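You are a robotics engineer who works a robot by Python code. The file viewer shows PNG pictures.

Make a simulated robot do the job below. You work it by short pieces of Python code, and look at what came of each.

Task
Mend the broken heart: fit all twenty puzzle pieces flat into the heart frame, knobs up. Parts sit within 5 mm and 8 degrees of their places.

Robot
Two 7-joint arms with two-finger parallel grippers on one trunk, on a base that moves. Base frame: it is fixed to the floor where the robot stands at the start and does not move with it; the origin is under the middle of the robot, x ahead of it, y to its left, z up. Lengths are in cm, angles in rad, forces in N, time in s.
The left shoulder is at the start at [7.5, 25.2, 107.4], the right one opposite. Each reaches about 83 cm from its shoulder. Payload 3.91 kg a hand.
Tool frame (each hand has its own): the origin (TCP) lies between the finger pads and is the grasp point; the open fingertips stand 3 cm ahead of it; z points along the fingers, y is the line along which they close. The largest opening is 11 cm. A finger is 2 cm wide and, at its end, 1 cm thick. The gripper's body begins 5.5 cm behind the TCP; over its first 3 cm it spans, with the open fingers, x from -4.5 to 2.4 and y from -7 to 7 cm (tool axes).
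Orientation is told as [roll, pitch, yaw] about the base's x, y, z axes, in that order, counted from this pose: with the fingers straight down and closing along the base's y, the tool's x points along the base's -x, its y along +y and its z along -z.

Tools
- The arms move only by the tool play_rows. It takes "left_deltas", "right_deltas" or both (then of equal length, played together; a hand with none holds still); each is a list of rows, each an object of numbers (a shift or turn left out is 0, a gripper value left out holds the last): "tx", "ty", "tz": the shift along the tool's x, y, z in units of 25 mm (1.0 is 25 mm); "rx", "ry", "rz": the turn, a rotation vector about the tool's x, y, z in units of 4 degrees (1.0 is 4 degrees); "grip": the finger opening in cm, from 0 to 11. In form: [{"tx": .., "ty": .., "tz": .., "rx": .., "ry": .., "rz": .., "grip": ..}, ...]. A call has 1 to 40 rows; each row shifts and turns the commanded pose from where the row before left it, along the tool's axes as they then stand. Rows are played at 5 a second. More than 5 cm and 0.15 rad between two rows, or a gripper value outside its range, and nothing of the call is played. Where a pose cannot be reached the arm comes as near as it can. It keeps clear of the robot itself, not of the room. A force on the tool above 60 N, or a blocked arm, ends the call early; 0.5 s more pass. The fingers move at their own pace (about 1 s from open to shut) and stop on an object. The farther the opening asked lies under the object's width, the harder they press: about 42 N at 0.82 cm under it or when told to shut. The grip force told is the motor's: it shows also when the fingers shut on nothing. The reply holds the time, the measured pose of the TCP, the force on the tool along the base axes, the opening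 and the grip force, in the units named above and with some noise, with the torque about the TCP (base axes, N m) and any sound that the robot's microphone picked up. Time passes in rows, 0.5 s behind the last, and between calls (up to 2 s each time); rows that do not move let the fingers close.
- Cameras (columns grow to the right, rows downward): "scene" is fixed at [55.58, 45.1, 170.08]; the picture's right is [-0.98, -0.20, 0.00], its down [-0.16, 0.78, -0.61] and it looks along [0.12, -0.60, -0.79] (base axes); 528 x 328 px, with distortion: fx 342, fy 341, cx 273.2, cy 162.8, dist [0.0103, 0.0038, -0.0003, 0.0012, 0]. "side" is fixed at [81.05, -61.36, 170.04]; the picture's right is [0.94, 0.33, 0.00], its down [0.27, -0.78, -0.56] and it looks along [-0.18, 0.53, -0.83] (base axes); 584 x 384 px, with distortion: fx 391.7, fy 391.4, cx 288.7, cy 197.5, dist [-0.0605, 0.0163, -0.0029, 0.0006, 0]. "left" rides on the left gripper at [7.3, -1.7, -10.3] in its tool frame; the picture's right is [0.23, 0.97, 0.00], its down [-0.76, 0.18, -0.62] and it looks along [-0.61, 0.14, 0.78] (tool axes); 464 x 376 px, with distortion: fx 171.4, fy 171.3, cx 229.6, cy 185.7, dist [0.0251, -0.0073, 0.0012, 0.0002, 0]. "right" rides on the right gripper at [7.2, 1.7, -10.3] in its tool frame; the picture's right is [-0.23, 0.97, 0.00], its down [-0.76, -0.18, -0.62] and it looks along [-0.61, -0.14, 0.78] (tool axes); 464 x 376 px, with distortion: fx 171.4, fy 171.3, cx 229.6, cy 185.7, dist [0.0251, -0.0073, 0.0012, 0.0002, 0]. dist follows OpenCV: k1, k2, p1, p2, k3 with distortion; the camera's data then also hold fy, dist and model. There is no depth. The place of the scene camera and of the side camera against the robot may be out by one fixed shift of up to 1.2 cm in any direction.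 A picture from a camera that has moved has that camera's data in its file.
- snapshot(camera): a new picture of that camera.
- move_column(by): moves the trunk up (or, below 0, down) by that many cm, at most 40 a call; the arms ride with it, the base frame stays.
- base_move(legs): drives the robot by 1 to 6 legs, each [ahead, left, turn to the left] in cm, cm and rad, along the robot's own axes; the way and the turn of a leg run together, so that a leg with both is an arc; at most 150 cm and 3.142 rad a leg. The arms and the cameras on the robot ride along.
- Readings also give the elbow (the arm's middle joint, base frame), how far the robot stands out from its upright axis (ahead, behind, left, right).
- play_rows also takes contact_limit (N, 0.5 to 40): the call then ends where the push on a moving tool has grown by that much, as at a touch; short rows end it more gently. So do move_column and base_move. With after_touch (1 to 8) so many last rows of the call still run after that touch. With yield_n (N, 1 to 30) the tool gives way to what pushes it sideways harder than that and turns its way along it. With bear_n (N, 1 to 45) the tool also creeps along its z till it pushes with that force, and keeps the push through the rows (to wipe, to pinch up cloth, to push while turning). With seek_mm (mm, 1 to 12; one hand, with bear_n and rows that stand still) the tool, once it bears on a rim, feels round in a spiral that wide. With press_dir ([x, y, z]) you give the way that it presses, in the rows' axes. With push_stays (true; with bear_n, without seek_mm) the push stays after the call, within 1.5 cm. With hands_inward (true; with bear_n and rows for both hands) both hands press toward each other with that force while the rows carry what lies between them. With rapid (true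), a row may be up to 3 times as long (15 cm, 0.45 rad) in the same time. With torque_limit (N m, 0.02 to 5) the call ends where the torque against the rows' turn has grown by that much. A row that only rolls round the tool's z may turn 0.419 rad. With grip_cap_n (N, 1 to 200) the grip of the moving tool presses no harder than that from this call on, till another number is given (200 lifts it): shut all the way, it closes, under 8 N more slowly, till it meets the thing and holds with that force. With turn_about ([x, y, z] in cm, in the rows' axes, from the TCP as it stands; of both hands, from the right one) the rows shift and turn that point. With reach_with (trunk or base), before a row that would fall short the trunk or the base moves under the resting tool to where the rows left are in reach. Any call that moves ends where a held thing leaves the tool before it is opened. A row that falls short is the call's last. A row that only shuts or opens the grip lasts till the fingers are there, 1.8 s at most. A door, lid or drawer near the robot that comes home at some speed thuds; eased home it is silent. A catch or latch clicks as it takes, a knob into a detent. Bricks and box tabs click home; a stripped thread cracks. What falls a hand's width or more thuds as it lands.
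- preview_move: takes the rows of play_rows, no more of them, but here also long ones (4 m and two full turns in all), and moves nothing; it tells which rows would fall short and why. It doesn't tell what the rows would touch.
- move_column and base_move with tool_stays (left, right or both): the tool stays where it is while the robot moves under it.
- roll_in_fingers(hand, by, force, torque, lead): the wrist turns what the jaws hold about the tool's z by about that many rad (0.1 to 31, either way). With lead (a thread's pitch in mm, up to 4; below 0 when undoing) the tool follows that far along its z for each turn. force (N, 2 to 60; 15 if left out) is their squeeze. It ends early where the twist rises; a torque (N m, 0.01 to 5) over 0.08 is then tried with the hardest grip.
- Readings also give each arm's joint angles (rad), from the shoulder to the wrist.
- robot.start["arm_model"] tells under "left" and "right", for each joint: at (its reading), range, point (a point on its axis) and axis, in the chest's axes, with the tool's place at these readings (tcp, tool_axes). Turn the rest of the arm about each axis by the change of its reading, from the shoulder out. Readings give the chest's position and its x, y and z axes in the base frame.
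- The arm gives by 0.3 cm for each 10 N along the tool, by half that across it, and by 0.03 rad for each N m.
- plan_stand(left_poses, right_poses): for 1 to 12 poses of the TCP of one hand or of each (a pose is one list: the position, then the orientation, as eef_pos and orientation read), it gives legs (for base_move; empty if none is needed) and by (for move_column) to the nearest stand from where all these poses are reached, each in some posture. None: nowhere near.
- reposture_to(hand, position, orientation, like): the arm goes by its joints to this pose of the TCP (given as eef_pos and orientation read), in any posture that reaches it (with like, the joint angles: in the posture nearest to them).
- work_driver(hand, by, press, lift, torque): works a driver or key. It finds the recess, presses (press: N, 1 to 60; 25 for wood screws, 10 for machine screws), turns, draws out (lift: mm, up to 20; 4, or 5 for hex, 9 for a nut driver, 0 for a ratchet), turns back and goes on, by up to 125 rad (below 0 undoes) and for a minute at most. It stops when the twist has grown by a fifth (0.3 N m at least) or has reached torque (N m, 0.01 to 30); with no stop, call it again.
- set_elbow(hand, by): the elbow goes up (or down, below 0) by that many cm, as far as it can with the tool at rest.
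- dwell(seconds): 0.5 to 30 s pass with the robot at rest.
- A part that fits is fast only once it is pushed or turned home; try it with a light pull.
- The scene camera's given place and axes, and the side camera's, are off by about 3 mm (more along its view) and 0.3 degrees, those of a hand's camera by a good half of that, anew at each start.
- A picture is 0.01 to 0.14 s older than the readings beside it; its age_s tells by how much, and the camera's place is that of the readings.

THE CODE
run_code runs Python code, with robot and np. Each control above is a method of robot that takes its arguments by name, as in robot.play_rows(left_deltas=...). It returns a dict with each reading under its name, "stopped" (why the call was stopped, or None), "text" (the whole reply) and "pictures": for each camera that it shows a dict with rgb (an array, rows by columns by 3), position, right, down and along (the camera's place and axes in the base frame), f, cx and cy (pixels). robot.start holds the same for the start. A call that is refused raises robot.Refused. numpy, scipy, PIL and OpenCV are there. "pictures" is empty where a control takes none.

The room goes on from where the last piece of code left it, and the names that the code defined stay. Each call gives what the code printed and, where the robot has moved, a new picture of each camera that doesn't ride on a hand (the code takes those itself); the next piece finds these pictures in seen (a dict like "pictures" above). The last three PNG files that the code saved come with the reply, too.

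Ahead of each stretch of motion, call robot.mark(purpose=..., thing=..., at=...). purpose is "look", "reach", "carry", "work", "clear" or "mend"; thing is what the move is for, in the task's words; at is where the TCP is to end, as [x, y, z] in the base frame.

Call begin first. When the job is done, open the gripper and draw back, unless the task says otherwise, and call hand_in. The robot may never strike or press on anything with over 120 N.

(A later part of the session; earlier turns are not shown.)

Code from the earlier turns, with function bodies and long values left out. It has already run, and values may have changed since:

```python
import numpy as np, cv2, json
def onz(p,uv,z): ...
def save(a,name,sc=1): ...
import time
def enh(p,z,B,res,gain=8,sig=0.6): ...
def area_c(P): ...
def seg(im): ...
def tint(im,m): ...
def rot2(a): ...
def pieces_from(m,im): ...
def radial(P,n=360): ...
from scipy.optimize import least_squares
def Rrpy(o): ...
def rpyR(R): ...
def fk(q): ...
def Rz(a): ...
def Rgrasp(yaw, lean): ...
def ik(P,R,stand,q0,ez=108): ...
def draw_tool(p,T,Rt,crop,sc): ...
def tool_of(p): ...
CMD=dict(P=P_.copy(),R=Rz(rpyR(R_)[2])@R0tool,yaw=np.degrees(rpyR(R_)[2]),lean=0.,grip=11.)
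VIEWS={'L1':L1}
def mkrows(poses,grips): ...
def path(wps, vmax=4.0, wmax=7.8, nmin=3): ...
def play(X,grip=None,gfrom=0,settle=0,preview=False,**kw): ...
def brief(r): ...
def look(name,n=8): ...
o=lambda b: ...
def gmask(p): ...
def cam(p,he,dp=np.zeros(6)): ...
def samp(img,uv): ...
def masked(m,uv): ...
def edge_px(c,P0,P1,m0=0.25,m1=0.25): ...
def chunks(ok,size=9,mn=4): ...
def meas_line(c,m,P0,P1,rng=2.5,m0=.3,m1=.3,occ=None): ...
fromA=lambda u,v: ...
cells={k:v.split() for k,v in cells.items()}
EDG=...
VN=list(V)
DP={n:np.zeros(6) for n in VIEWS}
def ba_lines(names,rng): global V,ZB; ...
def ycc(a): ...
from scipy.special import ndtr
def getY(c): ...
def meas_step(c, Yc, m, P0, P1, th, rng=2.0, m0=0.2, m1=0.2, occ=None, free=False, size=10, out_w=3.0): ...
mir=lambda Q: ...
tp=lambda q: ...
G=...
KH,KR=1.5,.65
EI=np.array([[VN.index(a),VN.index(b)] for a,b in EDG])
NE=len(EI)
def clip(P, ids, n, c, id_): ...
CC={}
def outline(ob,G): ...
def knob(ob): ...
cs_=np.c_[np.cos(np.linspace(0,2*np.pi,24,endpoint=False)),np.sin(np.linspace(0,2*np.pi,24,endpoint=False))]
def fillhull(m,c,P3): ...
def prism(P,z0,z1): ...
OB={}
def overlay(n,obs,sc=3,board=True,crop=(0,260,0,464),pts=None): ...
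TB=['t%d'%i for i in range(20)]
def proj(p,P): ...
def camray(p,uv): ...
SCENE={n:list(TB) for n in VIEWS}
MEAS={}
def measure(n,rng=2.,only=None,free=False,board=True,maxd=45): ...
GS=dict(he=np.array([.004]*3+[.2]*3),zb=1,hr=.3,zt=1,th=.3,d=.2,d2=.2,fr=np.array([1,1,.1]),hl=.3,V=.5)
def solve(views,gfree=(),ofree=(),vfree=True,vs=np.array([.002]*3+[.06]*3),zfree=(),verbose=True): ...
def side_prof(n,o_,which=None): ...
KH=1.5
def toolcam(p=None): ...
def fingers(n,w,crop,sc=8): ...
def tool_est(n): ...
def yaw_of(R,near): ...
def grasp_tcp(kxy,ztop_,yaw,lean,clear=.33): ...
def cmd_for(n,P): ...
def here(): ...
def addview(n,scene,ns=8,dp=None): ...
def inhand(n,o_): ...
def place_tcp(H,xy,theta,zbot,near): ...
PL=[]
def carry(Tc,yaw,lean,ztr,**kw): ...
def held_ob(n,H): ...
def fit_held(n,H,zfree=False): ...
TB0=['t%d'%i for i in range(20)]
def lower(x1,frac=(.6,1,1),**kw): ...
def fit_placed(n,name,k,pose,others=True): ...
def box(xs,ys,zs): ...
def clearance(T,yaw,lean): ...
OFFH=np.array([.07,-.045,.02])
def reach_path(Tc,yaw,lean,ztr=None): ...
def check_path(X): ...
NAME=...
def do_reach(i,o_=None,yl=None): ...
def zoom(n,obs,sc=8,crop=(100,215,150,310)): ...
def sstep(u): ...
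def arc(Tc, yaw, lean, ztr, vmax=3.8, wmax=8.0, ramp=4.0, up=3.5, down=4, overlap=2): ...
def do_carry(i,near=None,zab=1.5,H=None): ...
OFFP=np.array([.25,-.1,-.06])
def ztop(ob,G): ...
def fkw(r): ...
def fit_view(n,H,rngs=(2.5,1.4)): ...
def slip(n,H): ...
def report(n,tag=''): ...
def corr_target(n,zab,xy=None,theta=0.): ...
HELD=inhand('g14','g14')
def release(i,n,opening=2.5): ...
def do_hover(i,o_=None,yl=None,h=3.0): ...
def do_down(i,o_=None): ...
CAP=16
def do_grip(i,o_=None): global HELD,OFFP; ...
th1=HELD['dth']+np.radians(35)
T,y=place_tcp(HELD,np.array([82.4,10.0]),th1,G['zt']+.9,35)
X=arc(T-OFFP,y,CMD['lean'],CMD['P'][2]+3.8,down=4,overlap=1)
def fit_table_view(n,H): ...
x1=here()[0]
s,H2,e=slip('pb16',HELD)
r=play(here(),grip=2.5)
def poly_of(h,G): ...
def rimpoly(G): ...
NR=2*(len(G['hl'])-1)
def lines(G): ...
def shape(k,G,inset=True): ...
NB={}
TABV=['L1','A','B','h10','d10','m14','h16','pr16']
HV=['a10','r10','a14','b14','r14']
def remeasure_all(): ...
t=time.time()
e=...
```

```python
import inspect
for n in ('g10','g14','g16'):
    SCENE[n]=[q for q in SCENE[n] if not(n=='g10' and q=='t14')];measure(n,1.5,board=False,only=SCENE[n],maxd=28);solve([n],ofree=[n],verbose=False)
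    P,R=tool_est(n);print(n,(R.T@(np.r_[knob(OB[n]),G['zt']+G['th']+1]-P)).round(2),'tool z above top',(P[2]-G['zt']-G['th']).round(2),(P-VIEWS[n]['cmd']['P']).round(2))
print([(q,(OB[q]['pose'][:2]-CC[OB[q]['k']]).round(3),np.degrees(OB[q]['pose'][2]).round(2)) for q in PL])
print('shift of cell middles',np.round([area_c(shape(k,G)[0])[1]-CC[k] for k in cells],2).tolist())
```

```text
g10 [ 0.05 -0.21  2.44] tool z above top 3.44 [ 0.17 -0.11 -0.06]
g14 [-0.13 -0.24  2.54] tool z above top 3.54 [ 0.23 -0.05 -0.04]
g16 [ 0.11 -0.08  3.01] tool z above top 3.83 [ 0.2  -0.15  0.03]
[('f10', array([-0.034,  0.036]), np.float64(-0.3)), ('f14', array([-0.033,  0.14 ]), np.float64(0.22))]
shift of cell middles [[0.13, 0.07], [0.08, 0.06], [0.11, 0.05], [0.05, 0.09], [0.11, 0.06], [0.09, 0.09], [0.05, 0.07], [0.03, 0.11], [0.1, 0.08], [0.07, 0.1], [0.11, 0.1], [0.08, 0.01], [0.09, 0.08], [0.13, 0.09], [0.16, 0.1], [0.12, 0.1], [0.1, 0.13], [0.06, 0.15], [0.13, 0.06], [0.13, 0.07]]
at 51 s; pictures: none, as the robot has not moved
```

```python
def recentre():
    new={k:area_c(shape(k,G)[0])[1] for k in cells}
    for ob in OB.values(): ob['pose']=ob['pose'].copy();ob['pose'][:2]+=rot2(ob['pose'][2])@(new[ob['k']]-CC[ob['k']])
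    CC.update(new)
recentre();GX,GY=0.,-.15
def meas_step(c,Yc,m,P0,P1,th,rng=2.0,m0=.2,m1=.2,occ=None,free=False,size=10,out_w=3.0,other=None):
    # other: (point, normal, z) of a neighbour's top edge across the gap
    e=edge_px(c,P0,P1,m0,m1)
    if e is None: return []
    t,P,uv,nr=e;dd=P1-P0;no=np.array([dd[1],-dd[0],0]);no/=np.linalg.norm(no)
    if ((proj(c,P+.01*no)-uv)*nr).sum()<0: nr=-nr
    de=np.maximum(((proj(c,P-[0,0,th])-uv)*nr).sum(1),0)
    if other is not None:
        Q=P[:,:2]-((P[:,:2]-other[0])@other[1])[:,None]*other[1];de=np.maximum(((proj(c,np.c_[Q,np.full(len(Q),other[2])])-uv)*nr).sum(1),.3)
    s=np.arange(-rng-3,rng+out_w+de.max()+.01,.33);Q=uv[:,None]+s[None,:,None]*nr[:,None]
    core=(s>=-2.5)&(s<=de.max()+2.0)
    ok=~masked(m,Q[:,core]).any(1)
    if occ is not None: ok&=~masked(occ,Q[:,core]).any(1)
    if not ok.any(): return []
    pr=samp(Yc,Q);out=[]
    for idx in chunks(ok,size):
        y=pr[idx].mean(0);k=idx[len(idx)//2];d0=de[k]
        def cost(s1,dl,w):
            tot=0
            for ch,sg,wt in (([0],.55,1.),([1,2],1.1,.5)):
                B=[np.ones_like(s),ndtr((s-s1)/sg),np.maximum(s-s1-dl,0),np.minimum(s-s1,0)];reg=[1e-6,1e-4,.3 if other is None else 2.,2.]
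                if dl>.25: B.append(ndtr((s-s1-dl)/sg));reg.append(1e-4 if dl>1.2 and ch==[0] else 3e-3)
                B=np.array(B).T*w[:,None];yy=y[:,ch]*w[:,None]
                co=np.linalg.solve(B.T@B+np.diag(reg),B.T@yy);tot+=wt*(((B@co-yy)**2).sum()+(np.array(reg)[:,None]*co**2).sum())
            return tot
        w=np.exp(-.5*(np.maximum(0,np.maximum(-rng-.7-s,s-rng-d0-.5))/1.)**2)
        ss=np.arange(-rng,rng+.01,.25);cs=np.array([cost(a,d0,w) for a in ss]);j=cs.argmin()
        if j==0 or j==len(ss)-1: continue
        s1=ss[j];w=np.exp(-.5*(np.maximum(0,np.maximum(s1-1.3-s,s-s1-d0-1.0))/1.)**2)
        f=np.array([cost(s1+a,d0,w) for a in (-.5,-.25,0,.25,.5)]);j=f.argmin()
        if j in(0,4): continue
        cur=(f[j-1]-2*f[j]+f[j+1]);s1+=.25*(j-2)+.25*.5*(f[j-1]-f[j+1])/cur
        sig=np.sqrt((f[j]+15)/(cur/.125)/5)
        if sig>.6: continue
        w=min(1,len(idx)/8)**.5*min(1,.15/np.hypot(.12,sig))*(.6 if .25<d0<1.3 or other is not None else 1)
        out.append((t[k],uv[k]+s1*nr[k],nr[k],w,0))
    return out
def measure(n,rng=2.,only=None,free=False,board=True,maxd=45):
    p=VIEWS[n];c=cam(p,G['he'],DP[n]);m=gmask(p);Yc=getY(c);names=SCENE[n];out=[]
    ol={o_:outline(OB[o_],G) for o_ in names};sil={};kn=np.zeros(m.shape,np.uint8);allp=np.zeros(m.shape,np.uint8);held=np.zeros(m.shape,np.uint8)
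    for o_ in names:
        z=ztop(OB[o_],G);s_=np.zeros(m.shape,np.uint8);fillhull(s_,c,prism(ol[o_][0],z-G['th'],z));sil[o_]=s_;allp|=s_
        if not isinstance(OB[o_]['z'],str): held|=s_
        fillhull(kn,c,prism(knob(OB[o_])+(KR+.03)*cs_,z,z+KH))
    rimsil=np.zeros(m.shape,np.uint8);r=rimpoly(G);nl,cl,A_,B_=lines(G)
    for j in range(len(r)):
        a,b=A_[NE+j],B_[NE+j];fillhull(rimsil,c,prism(np.array([a,b,b+1.1*nl[NE+j],a+1.1*nl[NE+j]]),G['zb'],G['zb']+G['hr']))
    def add(o_,l,sg,lev,uv,nr,w,z,kind=''):
        X=onz(c,[uv,uv+nr],z);nn=nl[l] if o_ is None else rot2(OB[o_]['pose'][2])@nl[l]
        cpp=abs((X[1]-X[0])[:2]@nn)
        out.append(dict(o=o_,l=l,sg=sg,lev=lev,uv=uv,ray=camray(p,uv)[0],w=w/np.hypot(.13*cpp,.004),cpp=cpp,kind=kind))
    if board:
        occ=allp|kn|rimsil
        for l,(a,b) in enumerate(EI):
            for t,uv,nr,w in meas_line(c,m,np.r_[G['V'][a],G['zb']],np.r_[G['V'][b],G['zb']],rng,.3,.6 if VN[b][0]=='b' else .3,occ): add(None,l,0,1,uv,nr,w,G['zb'])
        for j in range(len(r)):
            z=G['zb']+G['hr']
            for t,uv,nr,w,lev in meas_step(c,Yc,m,np.r_[A_[NE+j],z],np.r_[B_[NE+j],z],G['hr'],rng,.15,.15,allp|kn,free,12,2): add(None,NE+j,0,lev,uv,nr,w*.5,z-lev*G['hr'])
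    inframe={OB[q]['k']:q for q in names if OB[q]['z']=='b'}
    for o_ in names:
        if only is not None and o_ not in only: continue
        P,ids=ol[o_];z=ztop(OB[o_],G);k=OB[o_]['k']
        if np.linalg.norm(np.r_[P.mean(0),z]-c['position'])>maxd: continue
        if not isinstance(OB[o_]['z'],str):
            occ=np.zeros_like(kn);fillhull(occ,c,prism(knob(OB[o_])+(KR+.03)*cs_,z,z+KH))
        elif OB[o_]['z']=='b': occ=kn|held
        else:
            occ=kn.copy()
            for q in names:
                if q!=o_: occ|=sil[q]
        for a,b,(l,sg) in zip(P,np.roll(P,-1,0),ids):
            other=None;kind=''
            if OB[o_]['z']=='b':
                if l>=NE: other=(A_[l-NR],nl[l-NR],G['zb']+G['hr']);kind='rim'
                else:
                    k2=[q for q in NB[l] if q!=k][0]
                    if k2 in inframe:
                        P2,ids2=ol[inframe[k2]];j=[q[0] for q in ids2].index(l) if l in [q[0] for q in ids2] else None
                        if j is None: continue
                        other=(P2[j],rot2(OB[inframe[k2]]['pose'][2])@nl[l],z);kind='gap'
            for t,uv,nr,w,lev in meas_step(c,Yc,m,np.r_[a,z],np.r_[b,z],G['th'],rng,.2,.2,occ,free,12,3.,other): add(o_,l,sg,lev,uv,nr,w*(.7 if kind else 1),z,kind)
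    MEAS[n]=out;return out
def sep(P,Q):
    best=-9
    for A_,B_ in ((P,Q),(Q,P)):
        d=np.roll(A_,-1,0)-A_;L=np.linalg.norm(d,axis=1);n=np.c_[d[:,1],-d[:,0]][L>1e-6]/L[L>1e-6,None]
        best=max(best,((B_@n.T).min(0)-(A_[L>1e-6]*n).sum(1)).max())
    return best
def obstacles(k):
    obs={q:outline(OB[q],G)[0] for q in PL if OB[q]['k']!=k and np.linalg.norm(CC[OB[q]['k']]-CC[k])<9}
    nl,cl,A_,B_=lines(G)
    for j in range(NR):
        a,b=A_[NE+j],B_[NE+j];t=np.clip((CC[k]-a)@(b-a)/((b-a)@(b-a)),0,1)
        if np.linalg.norm(a+t*(b-a)-CC[k])<5: obs['rim%d'%j]=np.array([a,b,b+.5*nl[NE+j],a+.5*nl[NE+j]])
    return obs
def gaps(k,pose,obs=None):
    P=(shape(k,G)[0]-CC[k])@rot2(pose[2]).T+pose[:2];obs=obstacles(k) if obs is None else obs
    return {q:round(float(sep(P,Q)),3) for q,Q in obs.items() if sep(P,Q)<.45}
def final_pose(k):
    fixed={OB[q]['k']:np.r_[OB[q]['pose'][:2]-CC[OB[q]['k']],OB[q]['pose'][2]] for q in PL if OB[q]['k']!=k};free=[q for q in cells if q not in fixed]
    nl,cl,_,_=lines(G);A_=[];b=[]
    for q in free:
        P,ids=shape(q,G)
        for a,a2,(l,sg) in zip(P,np.roll(P,-1,0),ids):
            w=min(1,np.linalg.norm(a2-a)/2)**.5
            for x in (a,a2):
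                row=np.zeros(3*len(free));n=sg*nl[l];J=lambda c_:np.r_[n,n@[-(x-CC[c_])[1],(x-CC[c_])[0]]];j=free.index(q);row[3*j:3*j+3]=J(q);rhs=0;ww=w
                if l<NE:
                    k2=[z for z in NB[l] if z!=q][0]
                    if k2 in fixed: rhs=J(k2)@fixed[k2]
                    else: j=free.index(k2);row[3*j:3*j+3]=-J(k2);ww=w*.707
                else: ww=w*1.5
                A_.append(row*ww);b.append(rhs*ww)
    A_=np.r_[np.array(A_),np.diag(np.tile([.5,.5,1.5],len(free)))];b=np.r_[b,np.zeros(3*len(free))]
    x=np.linalg.lstsq(A_,b,rcond=None)[0].reshape(-1,3)[free.index(k)];return np.r_[CC[k]+x[:2],x[2]]
def entry_pose(k,fp):
    obs=obstacles(k);P0=(shape(k,G)[0]-CC[k])@rot2(fp[2]).T+fp[:2];obs={q:Q for q,Q in obs.items() if sep(P0,Q)<.6};best=(-9,None)
    for dx in np.arange(-.24,.241,.02):
        for dy in np.arange(-.24,.241,.02):
            t=min([.2]+[sep(P0+[dx,dy],Q) for Q in obs.values()]);sc=t-.22*np.hypot(dx,dy)
            if sc>best[0]: best=(sc,np.r_[fp[:2]+[dx,dy],fp[2]],t)
    return best[1],best[2]
def do_carry(i,near=None,zab=1.45):
    global FP,EP,HELD,OFFH
    k=HELD['k'];FP=final_pose(k);EP,t=entry_pose(k,FP);print('final',(FP[:2]-CC[k]).round(2),np.degrees(FP[2]).round(1),'entry',(EP[:2]-CC[k]).round(2),'room %.2f'%t)
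    near=CMD['yaw']-np.degrees((HELD['dth']+np.radians(CMD['yaw'])+np.pi)%(2*np.pi)-np.pi) if near is None else near
    T,y=place_tcp(HELD,EP[:2],EP[2],G['zb']+G['pb']+zab,near);X=arc(T-OFFH,y,CMD['lean'],T[2]-zab+4.0,down=4,overlap=1)
    cl=check_path(X);pv=play(X,preview=True)['text'];print('carry',i,'rows',len(X),'yaw',round(y),'clear',cl,pv)
    assert cl.min()>1.2 and 'every row is in reach' in pv
    robot.mark(purpose='carry',thing=NAME[i]+' puzzle piece to its place in the heart frame',at=[float(v) for v in T-[0,0,zab]])
    r=play(X,settle=2);brief(r);assert r['stopped'] is None
    n='a%d'%i;addview(n,[]);fit_view(n,HELD,(3.5,2,1.4));report(n);s,H2,e=slip(n,HELD);print('slip',s[:2].round(3),np.degrees(s[2]).round(2),np.round(e,2).tolist())
    OFFH=.5*OFFH+.5*(tool_est(n)[0]-CMD['P']);return s,H2,e
def nb_check(n,k):
    # how the neighbours lie in this view, against what is stored
    qs=[q for q in PL if np.linalg.norm(CC[OB[q]['k']]-CC[k])<8.5 and OB[q]['k']!=k]
    for q in qs:
        e=[m['e'] for m in MEAS[n] if m['o']==q and 'e' in m]
        if e: print(' ',q,'n',len(e),'med %.3f max %.3f'%(np.median(np.abs(e)),np.abs(e).max()),end=';')
    print()
OFFH=np.array([.15,-.15,.04])
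X=do_hover(18);do_down(18);do_grip(18);save(zoom('g18',['g18']),'a.png')
s,H2,e=do_carry(18);nb_check('a18',6);save(zoom('a18',['a18']+PL,7,(70,220,130,330)),'b.png')
```

```text
reach 18 rows 14 clear [16.7 62.3] every row is in reach
t 53.9 stop None pos [81.25, 20.42, 87.43] ori [0.003, -0.194, -0.21] F [0.1, 0.5, 0.3] M [0.01, 0.0, -0.01] w 3.02 0.0 q [1.794, 1.929, -1.435, 1.616, 1.71, -1.208, -0.192] el [47.45, 18.88, 110.75]
h18 tool [81.31 20.45 87.44] err [0.187 0.065 0.004] rot err deg [ 0.08 -0.21  0.02]
h18 obs 68 DP [-0.02 -0.2  -0.13] tool-cmd [ 0.19 -0.15 -0.11] piece moved [-0.031 -0.028  0.003] res [-0.01, -0.01, 0.0, 0.01, 0.04, -0.0, -0.01, -0.01, 0.03, 0.01, 0.0]
down F [-0.6, 0.5, 0.3]
grip 1.19 15.2 [0.2, 0.1, -0.7]
g18 tool [81.26 20.4  84.44] err [ 0.073 -0.012 -0.11 ] rot err deg [ 0.12 -0.13 -0.07]
g18 obs 53 DP [ 0.01 -0.15 -0.07] [ 0.02 -0.13 -0.04] tool-cmd [ 0.12 -0.15 -0.12] held [ 0.54 -0.14] -7.7 -4.32 moved [-0.012 -0.005  0.003] res [0.01, -0.01, -0.02, 0.01, 0.0, 0.0, -0.05, 0.0]
final [-0.02  0.02] -0.1 entry [-0.06 -0.02] room 0.11
carry 18 rows 26 yaw 8 clear [ 4.3 12.5] every row is in reach
t 62.3 stop None pos [95.09, -41.2, 86.94] ori [0.001, -0.19, 0.13] F [-0.4, 0.3, 0.0] M [0.02, 0.0, 0.01] w 1.19 14.6 q [1.943, 0.419, -1.318, 1.304, 1.18, -1.649, 1.299] el [77.42, -14.32, 102.31]
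a18 tool [ 95.04 -41.16  87.02] err [-0.046 -0.085 -0.067] rot err deg [ 0.12  0.1  -0.24]
a18  off place [-0.155  0.06 ] -0.29 above floor 1.45 tool-cmd [ 0.05 -0.07  0.04] DP [0.11 0.01 0.11] obs 139
slip [-0.019  0.016] -0.24 [-0.01, 0.01, -0.01, 0.03, -0.03, -0.02, 0.01, 0.0]
  f10 n 18 med 0.022 max 0.055;  f14 n 8 med 0.017 max 0.055;
at 62 s; pictures: scene, side, a.png, b.png
```

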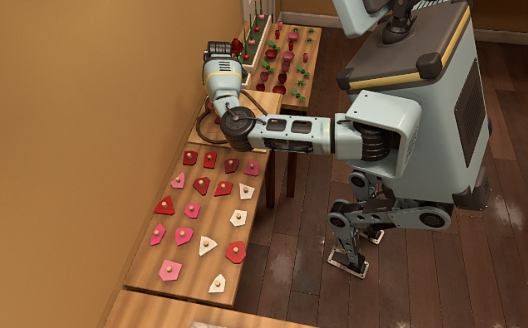

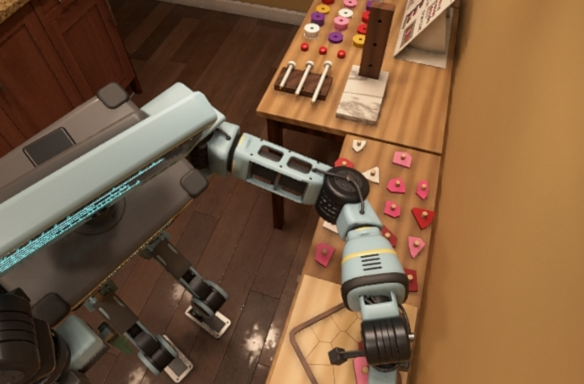

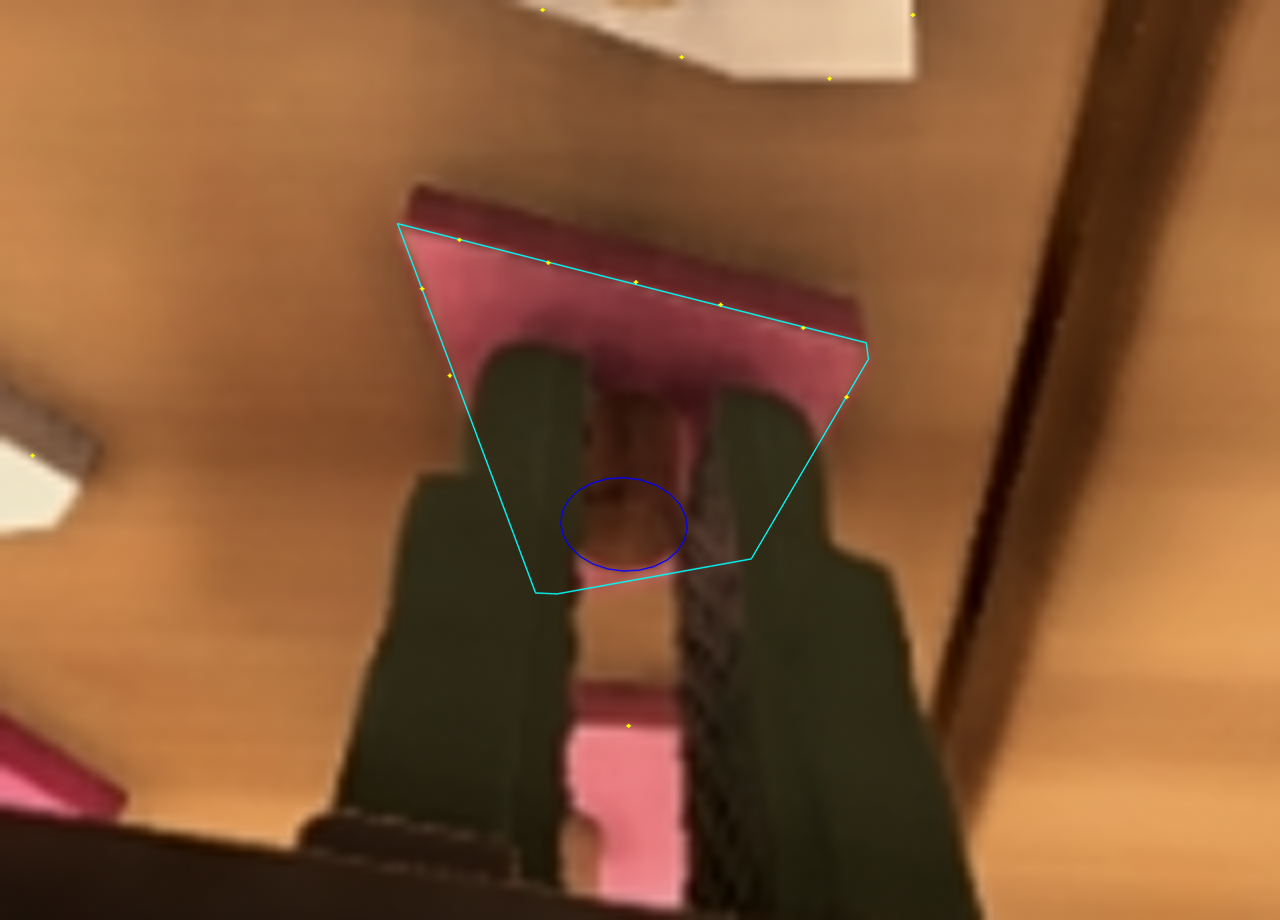

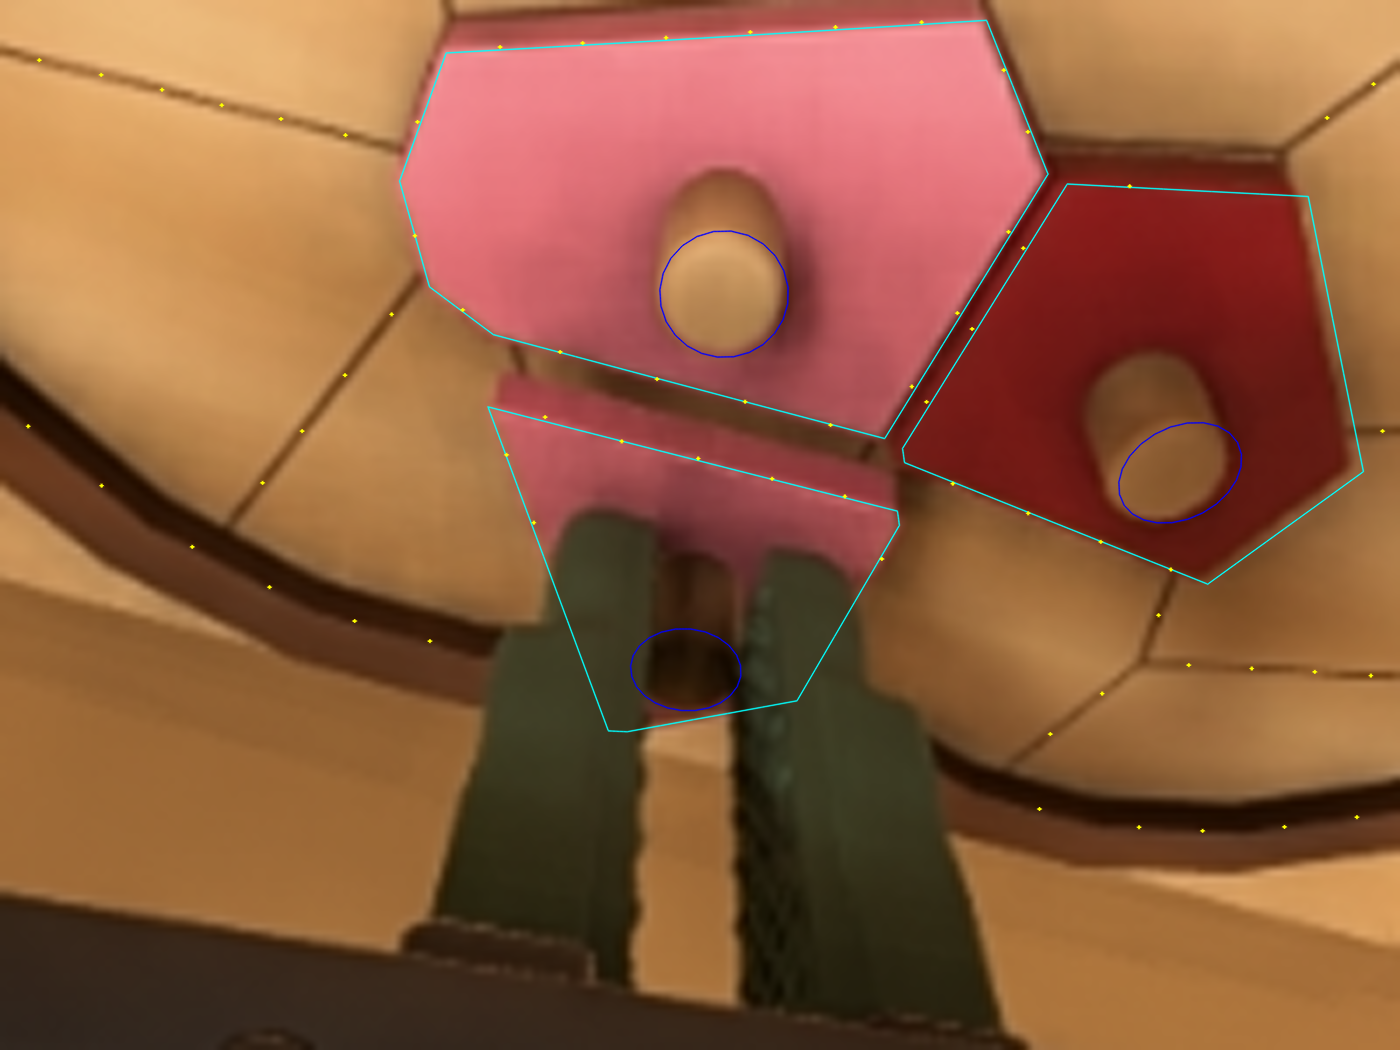

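```python
def sdist(poly,X):
    h=cv2.convexHull(poly.astype(np.float32),clockwise=False)[:,0].astype(float);d=np.roll(h,-1,0)-h;L=np.linalg.norm(d,axis=1);k=L>1e-6
    n=np.c_[d[:,1],-d[:,0]][k]/L[k,None];h=h[k]
    if ((h.mean(0)-h)*n).sum(1).mean()>0: n=-n
    return (X@n.T-(h*n).sum(1)).max(-1)
def knob_fit(n,o_,rng=5.):
    p=VIEWS[n];c=cam(p,G['he'],DP[n]);ob=OB[o_];z=ztop(ob,G);kc=knob(ob);K3=prism(kc+KR*cs_,z,z+KH)
    if ((K3-c['position'])@c['along']).min()<3: return None
    S=proj(c,K3);u0=np.floor(S.min(0)-rng-3).astype(int);u1=np.ceil(S.max(0)+rng+3).astype(int)
    if u0.min()<0 or u1[0]>463 or u1[1]>375: return None
    X=np.stack(np.meshgrid(np.arange(u0[0],u1[0]+1),np.arange(u0[1],u1[1]+1)),-1).reshape(-1,2)
    P=outline(ob,G)[0];top=proj(c,np.c_[P,np.full(len(P),z)]);ok=(sdist(top,X)<-2.5)&~masked(gmask(p),X)
    for q in SCENE[n]:
        if q!=o_ and not isinstance(OB[q]['z'],str):
            Q=outline(OB[q],G)[0];zq=ztop(OB[q],G);ok&=sdist(proj(c,prism(Q,zq-G['th'],zq)),X)>2.5
    sd0=sdist(S,X)
    if (ok&(np.abs(sd0)<1)).sum()<.55*(np.abs(sd0)<1).sum(): return None
    X=X[ok];im=p['rgb'][X[:,1],X[:,0]].astype(float);h=(im[:,1]-im[:,2])/(im.sum(1)+30)
    def cost(s,near=None):
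        d=sdist(S,X-s);m=ndtr(-d/1.1);w=np.ones(len(X)) if near is None else near
        B=np.c_[np.ones(len(X)),m]*w[:,None];co=np.linalg.lstsq(B,h*w,rcond=None)[0];return (B@co-h*w),co[1]
    best=min(((np.sum(cost(np.array([a,b]))[0]**2),a,b) for a in np.arange(-rng,rng+.1,1.) for b in np.arange(-rng,rng+.1,1.)))
    s=np.array(best[1:]);w=(np.abs(sdist(S,X-s))<3.2)*1.
    r=least_squares(lambda s:cost(s,w)[0],s,diff_step=None,x_scale=1,method='lm');res,amp=cost(r.x,w)
    if amp<.015: return None
    mid=np.r_[kc,z+KH/2];return onz(c,proj(c,mid)+r.x,z+KH/2)[0][:2]-kc,amp,np.sqrt((res**2).sum()/w.sum())/amp
for n in ('a18','r14','a14','r10'):
    for q in SCENE[n]:
        if q[0]=='f':
            k=knob_fit(n,q)
            if k: print(n,q,'knob off place',(OB[q]['pose'][:2]-CC[OB[q]['k']]+k[0]).round(3),np.round(k[1:],2))
for n in ('h10','d10','m14','h16','pr16','h18'):
    for q in SCENE[n]:
        k=knob_fit(n,q)
        if k and not(q=='t14' and n!='m14'): print(n,q,(rot2(-OB[q]['pose'][2])@k[0]).round(2),np.round(k[1:],2),end=' | ')
    print()
```

```text
a18 f10 knob off place [0.008 0.014] [0.12 0.1 ]
a18 f14 knob off place [0.047 0.073] [0.09 0.12]
r14 f10 knob off place [ 0.03  -0.006] [0.12 0.09]
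r14 f14 knob off place [0.058 0.038] [0.1  0.18]
a14 f10 knob off place [0.026 0.009] [0.12 0.08]
r10 f10 knob off place [0.13  0.004] [0.11 0.17]
h10 t2 [0.01 0.05] [0.1  0.11] | h10 t5 [0.04 0.08] [0.1  0.08] | h10 t6 [-0.06 -0.  ] [0.09 0.08] | h10 t7 [-0.01 -0.02] [0.08 0.13] | h10 t9 [-0.2  -0.09] [0.16 0.05] | h10 t10 [0.04 0.01] [0.12 0.09] | h10 t11 [ 0.02 -0.02] [0.05 0.11] | h10 t13 [-0.06  0.31] [0.12 0.26] | h10 t14o [ 0.07 -0.  ] [0.1  0.11] | h10 t15 [-0.04 -0.02] [0.09 0.1 ] | h10 t17 [ 0.06 -0.21] [0.11 0.06] | h10 t18 [0.   0.21] [0.11 0.07] | 
d10 t6 [-0.07 -0.  ] [0.09 0.08] | d10 t7 [-0.02 -0.01] [0.08 0.14] | d10 t10 [0.03 0.04] [0.09 0.11] | d10 t11 [ 0.02 -0.  ] [0.06 0.09] | d10 t14o [ 0.08 -0.  ] [0.1  0.11] | d10 t17 [ 0.06 -0.22] [0.11 0.06] | 
m14 t14 [0.05 0.  ] [0.1  0.11] | m14 t18 [0.04 0.18] [0.12 0.07] | m14 t19 [-0.01  0.02] [0.07 0.17] | 
h16 t12 [ 0.1  -0.02] [0.15 0.06] | h16 t16 [-0.09  0.05] [0.06 0.14] | 
pr16 t9 [-0.2  -0.01] [0.15 0.05] | pr16 t15 [-0.01  0.  ] [0.09 0.09] | pr16 u16 [-0.06  0.05] [0.06 0.22] | 
h18 t13 [0.21 0.14] [0.15 0.05] | h18 t17 [-0.21 -0.14] [0.11 0.05] | h18 t18 [0.06 0.01] [0.12 0.1 ] | h18 t19 [-0.02  0.02] [0.06 0.12] | h18 u16 [-0.02  0.04] [0.07 0.15] |
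at 62 s; pictures: none, as the robot has not moved
```

```python
def meas_step(c,Yc,m,P0,P1,th,rng=2.0,m0=.2,m1=.2,occ=None,free=False,size=10,out_w=3.0,other=None,line=None):
    e=edge_px(c,P0,P1,m0,m1)
    if e is None: return []
    t,P,uv,nr=e;dd=P1-P0;no=np.array([dd[1],-dd[0],0]);no/=np.linalg.norm(no)
    ppc=((proj(c,P+.01*no)-uv)*nr).sum(1)/.01
    if ppc.sum()<0: nr=-nr;ppc=-ppc
    de=np.maximum(((proj(c,P-[0,0,th])-uv)*nr).sum(1),0)
    def across(o):
        Q=P[:,:2]-((P[:,:2]-o[0])@o[1])[:,None]*o[1];return ((proj(c,np.c_[Q,np.full(len(Q),o[2])])-uv)*nr).sum(1)
    if other is not None: de=np.maximum(across(other),.3)
    sl=across(line) if line is not None else None
    s=np.arange(-rng-3,rng+out_w+de.max()+.01,.33);Q=uv[:,None]+s[None,:,None]*nr[:,None]
    core=(s>=-2.5)&(s<=de.max()+2.0)
    ok=~masked(m,Q[:,core]).any(1)
    if occ is not None: ok&=~masked(occ,Q[:,core]).any(1)
    if not ok.any(): return []
    pr=samp(Yc,Q);out=[]
    for idx in chunks(ok,size):
        y=pr[idx].mean(0);k=idx[len(idx)//2];d0=de[k]
        def cost(s1,dl,w):
            tot=0
            for ch,sg,wt in (([0],.55,1.),([1,2],1.1,.5)):
                f1=ndtr((s-s1)/sg);f2=ndtr((s-s1-dl)/sg) if dl>.25 else f1;bo=f2
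                if sl is not None:
                    hw=.04*ppc[k];a=max(sl[k]-hw,s1+dl);b=sl[k]+hw
                    if b>a: bo=f2-(.6 if ch==[0] else .25)*(ndtr((s-a)/sg)-ndtr((s-b)/sg))
                B=np.array([1-f1,f1-f2,bo,np.maximum(s-s1-dl,0),np.minimum(s-s1,0)]).T*w[:,None];yy=y[:,ch]*w[:,None]
                Rg=np.diag([0,0,0,.3 if other is None else 2.,2.]);q=1e-4 if dl>1.2 and ch==[0] else 3e-3;Rg[:2,:2]+=q*np.array([[1,-1],[-1,1]])
                co=np.linalg.solve(B.T@B+Rg+1e-8*np.eye(5),B.T@yy);tot+=wt*(((B@co-yy)**2).sum()+np.trace(co.T@Rg@co))
            return tot
        w=np.exp(-.5*(np.maximum(0,np.maximum(-rng-.7-s,s-rng-d0-.5))/1.)**2)
        ss=np.arange(-rng,rng+.01,.25);cs=np.array([cost(a,d0,w) for a in ss]);j=cs.argmin()
        if j==0 or j==len(ss)-1: continue
        s1=ss[j];w=np.exp(-.5*(np.maximum(0,np.maximum(s1-1.3-s,s-s1-d0-1.0))/1.)**2)
        f=np.array([cost(s1+a,d0,w) for a in (-.5,-.25,0,.25,.5)]);j=f.argmin()
        if j in(0,4): continue
        cur=(f[j-1]-2*f[j]+f[j+1]);s1+=.25*(j-2)+.25*.5*(f[j-1]-f[j+1])/cur
        sig=np.sqrt((f[j]+15)/(cur/.125)/5)
        if sig>.6: continue
        w=min(1,len(idx)/8)**.5*min(1,.15/np.hypot(.12,sig))*(.6 if .25<d0<1.3 or other is not None else 1)*(.7 if sl is not None and sl[k]>0 else 1)
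        out.append((t[k],uv[k]+s1*nr[k],nr[k],w,0))
    return out
def measure(n,rng=2.,only=None,free=False,board=True,maxd=45):
    p=VIEWS[n];c=cam(p,G['he'],DP[n]);m=gmask(p);Yc=getY(c);names=SCENE[n];out=[]
    ol={o_:outline(OB[o_],G) for o_ in names};sil={};kn=np.zeros(m.shape,np.uint8);allp=np.zeros(m.shape,np.uint8);held=np.zeros(m.shape,np.uint8)
    for o_ in names:
        z=ztop(OB[o_],G);s_=np.zeros(m.shape,np.uint8);fillhull(s_,c,prism(ol[o_][0],z-G['th'],z));sil[o_]=s_;allp|=s_
        if not isinstance(OB[o_]['z'],str): held|=s_
        fillhull(kn,c,prism(knob(OB[o_])+(KR+.03)*cs_,z,z+KH))
    rimsil=np.zeros(m.shape,np.uint8);r=rimpoly(G);nl,cl,A_,B_=lines(G)
    for j in range(len(r)):
        a,b=A_[NE+j],B_[NE+j];fillhull(rimsil,c,prism(np.array([a,b,b+1.1*nl[NE+j],a+1.1*nl[NE+j]]),G['zb'],G['zb']+G['hr']))
    def add(o_,l,sg,lev,uv,nr,w,z,kind=''):
        X=onz(c,[uv,uv+nr],z);nn=nl[l] if o_ is None else rot2(OB[o_]['pose'][2])@nl[l]
        cpp=abs((X[1]-X[0])[:2]@nn)
        out.append(dict(o=o_,l=l,sg=sg,lev=lev,uv=uv,ray=camray(p,uv)[0],w=w/np.hypot(.13*cpp,.004),cpp=cpp,kind=kind))
    if board:
        occ=allp|kn|rimsil
        for l,(a,b) in enumerate(EI):
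            for t,uv,nr,w in meas_line(c,m,np.r_[G['V'][a],G['zb']],np.r_[G['V'][b],G['zb']],rng,.3,.6 if VN[b][0]=='b' else .3,occ): add(None,l,0,1,uv,nr,w,G['zb'])
        for j in range(len(r)):
            z=G['zb']+G['hr']
            for t,uv,nr,w,lev in meas_step(c,Yc,m,np.r_[A_[NE+j],z],np.r_[B_[NE+j],z],G['hr'],rng,.15,.15,allp|kn,free,12,2): add(None,NE+j,0,lev,uv,nr,w*.5,z-lev*G['hr'])
    inframe={OB[q]['k']:q for q in names if OB[q]['z']=='b'}
    for o_ in names:
        if only is not None and o_ not in only: continue
        P,ids=ol[o_];z=ztop(OB[o_],G);k=OB[o_]['k'];ishold=not isinstance(OB[o_]['z'],str)
        if np.linalg.norm(np.r_[P.mean(0),z]-c['position'])>maxd: continue
        if ishold:
            occ=np.zeros_like(kn);fillhull(occ,c,prism(knob(OB[o_])+(KR+.03)*cs_,z,z+KH))
        elif OB[o_]['z']=='b': occ=kn|held
        else:
            occ=kn.copy()
            for q in names:
                if q!=o_: occ|=sil[q]
        for a,b,(l,sg) in zip(P,np.roll(P,-1,0),ids):
            other=None;kind='';line=None
            if OB[o_]['z']=='b' or (ishold and np.linalg.norm(OB[o_]['pose'][:2]-CC[k])<1):
                low=z<G['zb']+G['pb']+G['th']+.3
                if l>=NE:
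                    if low: other=(A_[l-NR],nl[l-NR],G['zb']+G['hr']);kind='rim'
                else:
                    k2=[q for q in NB[l] if q!=k][0]
                    if k2 in inframe:
                        P2,ids2=ol[inframe[k2]];j=[q[0] for q in ids2].index(l) if l in [q[0] for q in ids2] else None
                        if j is None: continue
                        if low: other=(P2[j],rot2(OB[inframe[k2]]['pose'][2])@nl[l],G['zb']+G['pb']+G['th']);kind='gap'
                    else: line=(A_[l],nl[l],G['zb'])
            for t,uv,nr,w,lev in meas_step(c,Yc,m,np.r_[a,z],np.r_[b,z],G['th'],rng,.2,.2,occ,free,12,3.,other,line): add(o_,l,sg,lev,uv,nr,w*(.7 if kind else 1),z,kind)
    MEAS[n]=out;return out
def offp(q): return np.r_[OB[q]['pose'][:2]-CC[OB[q]['k']],np.degrees(OB[q]['pose'][2])].round(2).tolist()
for n in ('r14','a18'):
    for rng in (3,2,1.4): measure(n,rng,only=PL,maxd=25);solve([n],ofree=PL,verbose=False)
    print(n,{q:(offp(q),OB[q]['sd'].round(3).tolist()) for q in PL});print([(q['o'],q['kind'],round(float(q['e']),2)) for q in MEAS[n] if q['o']=='f14'])
save(zoom('a18',['a18']+PL,7,(70,220,130,330)),'a.png');save(zoom('r14',PL,7,(80,230,130,330)),'b.png')
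```

```text
r14 {'f10': ([-0.05, -0.0, -0.56], [0.01, 0.018, 0.007]), 'f14': ([-0.04, 0.05, 1.25], [0.009, 0.023, 0.011])}
[('f14', '', 0.01), ('f14', '', 0.01), ('f14', '', 0.02), ('f14', '', -0.02), ('f14', '', -0.01), ('f14', '', 0.02), ('f14', '', -0.0)]
a18 {'f10': ([-0.03, -0.02, -0.7], [0.006, 0.01, 0.003]), 'f14': ([-0.02, -0.01, 0.15], [0.006, 0.009, 0.005])}
[('f14', '', 0.0), ('f14', '', -0.0), ('f14', '', 0.01), ('f14', '', 0.01), ('f14', '', -0.01), ('f14', '', -0.02), ('f14', '', -0.0), ('f14', '', -0.01), ('f14', '', 0.01), ('f14', '', 0.01), ('f14', '', 0.01), ('f14', 'gap', 0.02), ('f14', 'gap', 0.01), ('f14', 'gap', 0.02)]
at 62 s; pictures: a.png, b.png
```

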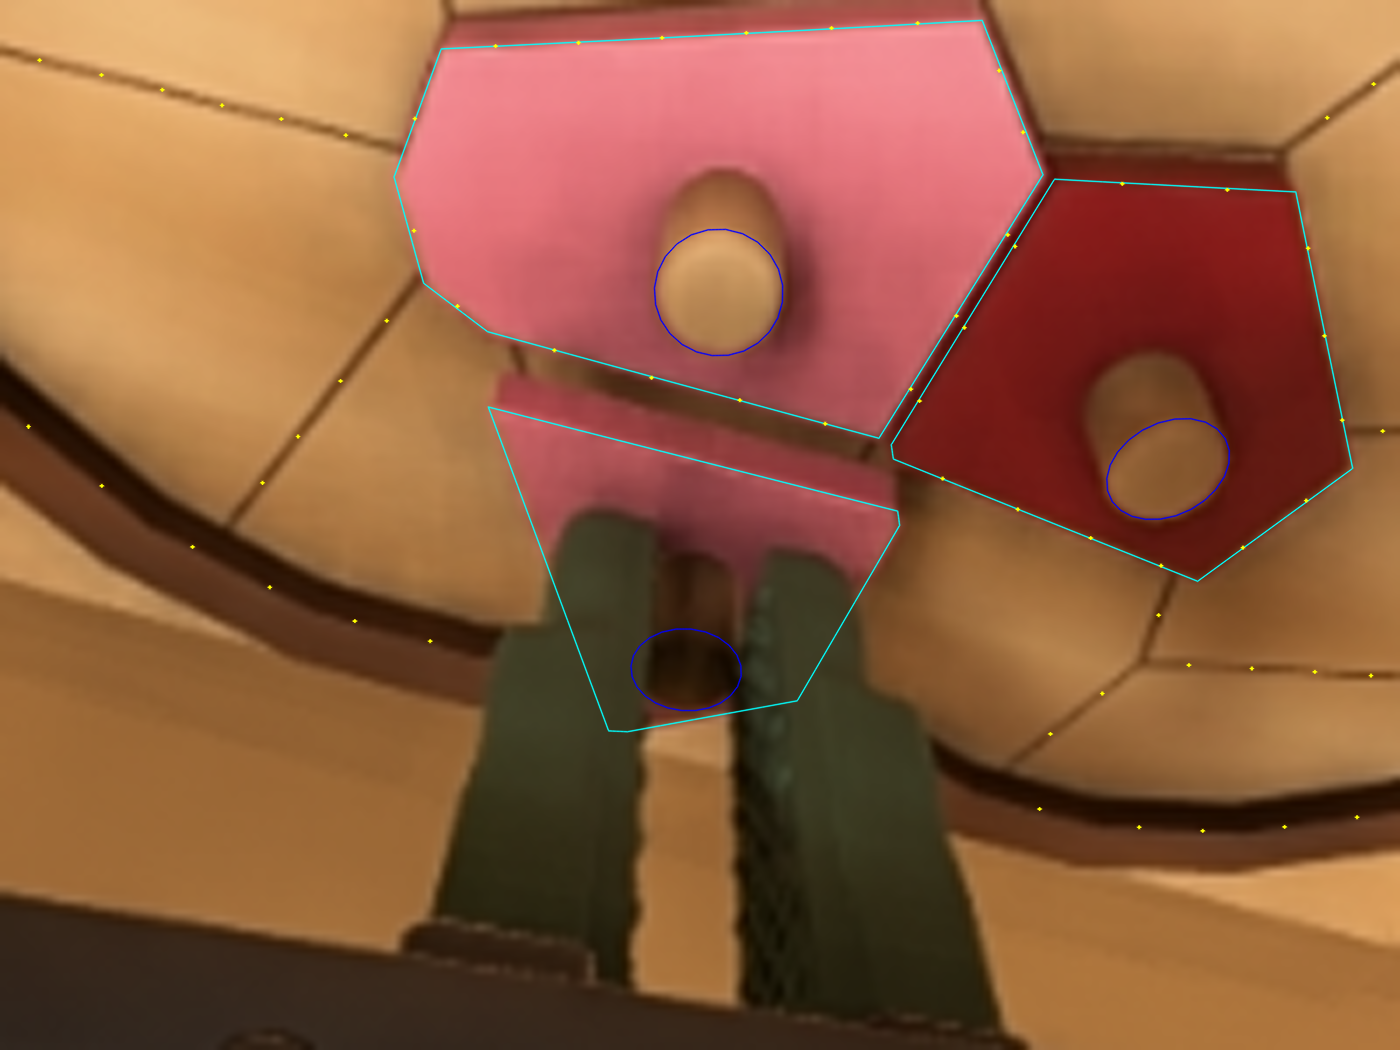

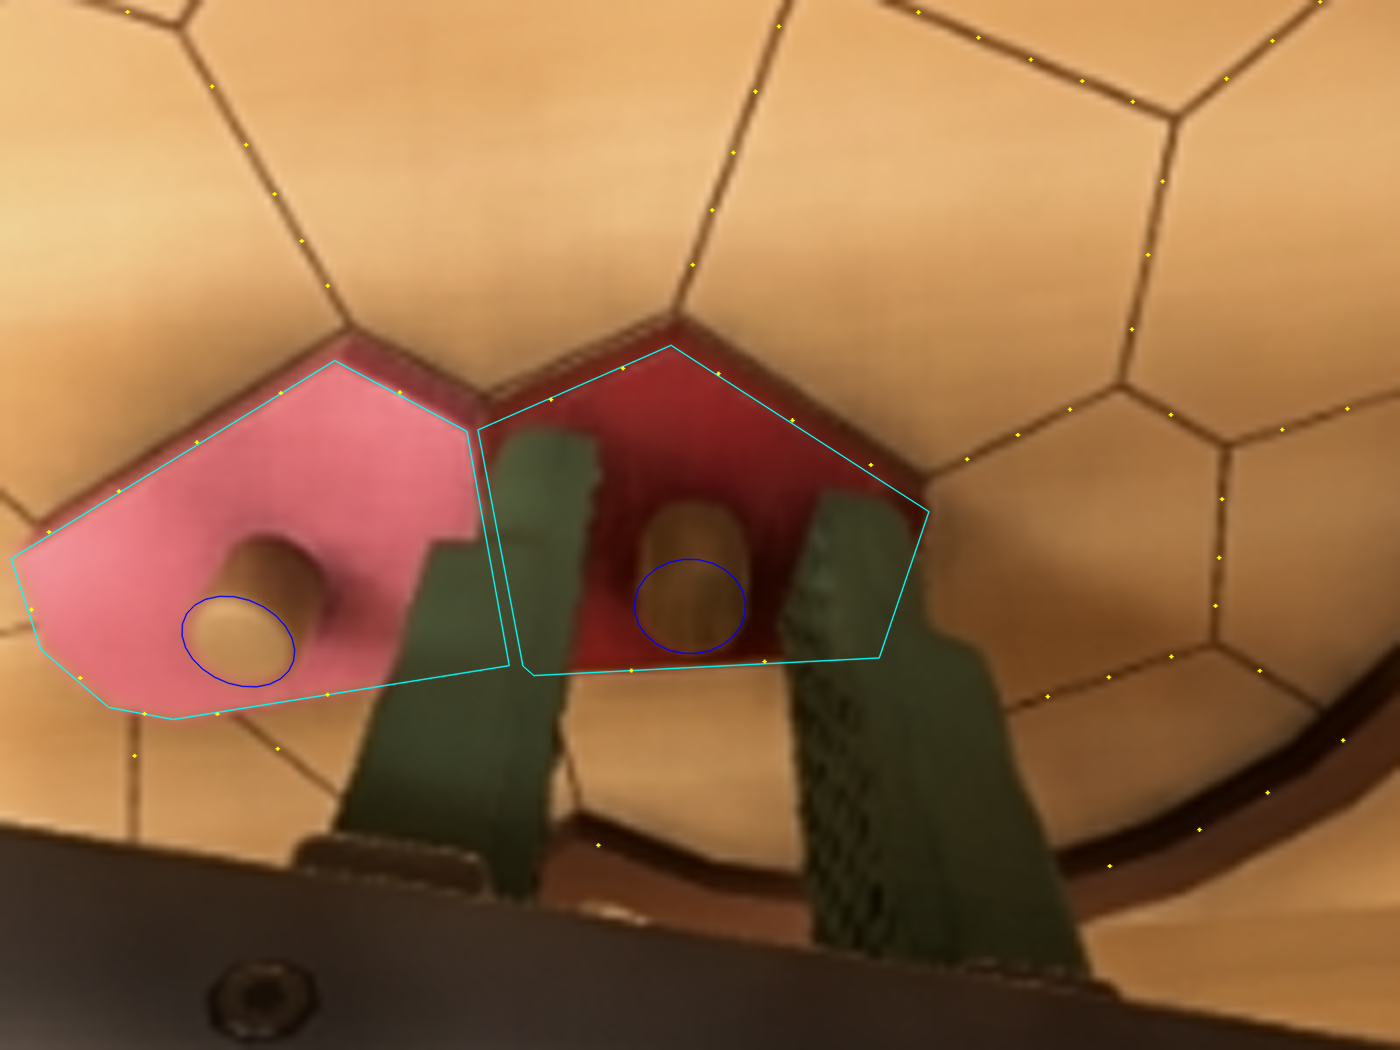

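```python
def blend(H,H2,w=.5): return dict(k=H['k'],off=H['off']*(1-w)+H2['off']*w,dth=H['dth']+w*((H2['dth']-H['dth']+np.pi)%(2*np.pi)-np.pi),dz=H['dz'])
def step(nprev,n,zab,pose,frac=(.45,.85,1),gain=1.,limit=3.,settle=1):
    x1=corr_target(nprev,zab,pose[:2],pose[2]);x0=here()[0];x1[:2]=x0[:2]+gain*(x1[:2]-x0[:2])
    r=play(lower(x1,frac),settle=settle,contact_limit=limit)
    if r['stopped']: print('STOPPED',r['stopped']);print(r['text'])
    addview(n,[],6,dp=None);fit_view(n,HELD);report(n,'F %s'%r['left_contact_force']);ob=OB[n]
    gp=gaps(ob['k'],ob['pose']);print('   aim error',(ob['pose'][:2]-pose[:2]).round(3),'gaps',gp)
    return r,min(gp.values()) if gp else 1.
fit_view('a18',HELD);s,H2,e=slip('a18',HELD);print(s,np.round(e,2));HELD=blend(HELD,H2);fit_view('a18',HELD)
FP=final_pose(6);EP,t=entry_pose(6,FP);print((FP[:2]-CC[6]).round(2),np.degrees(FP[2]).round(1),(EP[:2]-CC[6]).round(2),t)
r,gmin=step('a18','b18',1.0,EP)
```

```text
[-0.01890146  0.01668674 -0.00437058] [-0.01  0.01 -0.01  0.03 -0.03 -0.02  0.    0.  ]
[-0.01  0.  ] -0.2 [-0.05 -0.04] 0.10809625912763465
b18 tool [ 95.2  -41.26  86.54] err [-0.003 -0.082 -0.092] rot err deg [ 0.05  0.05 -0.29]
b18 F [0.9, -0.8, 0.2] off place [-0.126 -0.025] -0.4 above floor 0.96 tool-cmd [-0.02 -0.06 -0.  ] DP [-0.01  0.02  0.1 ] obs 144
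   aim error [-0.077  0.014] gaps {'f10': 0.038, 'f14': 0.099, 'rim11': 0.182, 'rim12': 0.182, 'rim13': 0.183}
at 63 s; pictures: scene, side
```

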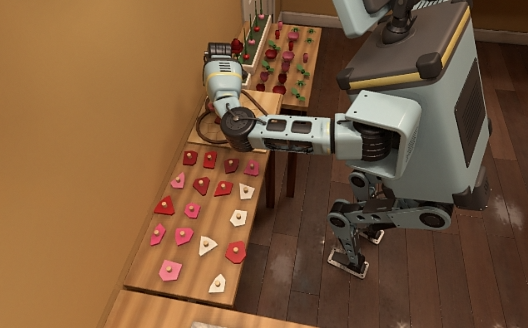

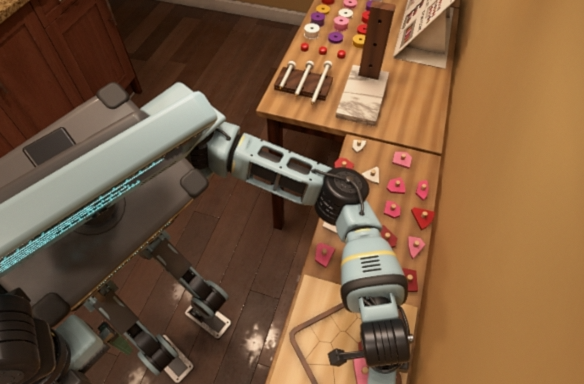

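```python
def insert(nprev,n,ep,fp,zab=.1,limit=3.,gain=1.):
    xe=corr_target(nprev,0,ep[:2],ep[2]);xf=corr_target(nprev,zab,fp[:2],fp[2]);x0=here()[0];z0=xe[2];h0=x0[2]-z0
    xe[:2]=x0[:2]+gain*(xe[:2]-x0[:2]);X=[]
    hs=([h0-(h0-1.)*.5] if h0>1.2 else [])+[min(h0,1.0)-.02,min(h0-.08,.85),.62,.35,zab]
    fr=([.6] if h0>1.2 else [])+[.8 if h0<=1.2 else 1,1,1,1,1];mix=[0]*(len(hs)-2)+[.6,1]
    for h,f,m_ in zip(hs,fr,mix):
        x=x0+(xe-x0)*f+(xf-xe)*m_;x[2]=z0+h;X.append(x)
    r=play(np.array(X),settle=1,contact_limit=limit)
    if r['stopped']: print('STOPPED',r['stopped']);print(r['text'])
    addview(n,[],6);fit_view(n,HELD);report(n,'F %s'%r['left_contact_force']);ob=OB[n]
    gp=gaps(ob['k'],ob['pose']);print('   aim error',(ob['pose'][:2]-fp[:2]).round(3),'gaps',gp)
    return r
r=insert('b18','c18',EP+[.02,0,0],FP);s,H2,e=slip('c18',HELD);print('slip',s.round(3),np.round(e,2))
save(zoom('c18',['c18']+PL,7,(70,220,130,330)),'a.png')
```

```text
c18 tool [ 95.29 -41.19  85.7 ] err [-0.035 -0.037 -0.076] rot err deg [ 0.13  0.09 -0.08]
c18 F [0.8, 0.5, -0.2] off place [0.002 0.012] 0.09 above floor 0.12 tool-cmd [-0.01 -0.05  0.01] DP [ 0.03 -0.02  0.09] obs 148
   aim error [0.01  0.011] gaps {'f10': 0.152, 'f14': 0.145, 'rim11': 0.069, 'rim12': 0.065, 'rim13': 0.041}
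slip [-0.001  0.02   0.   ] [-0.    0.   -0.    0.01  0.    0.01  0.   -0.  ]
at 65 s; pictures: scene, side, a.png
```

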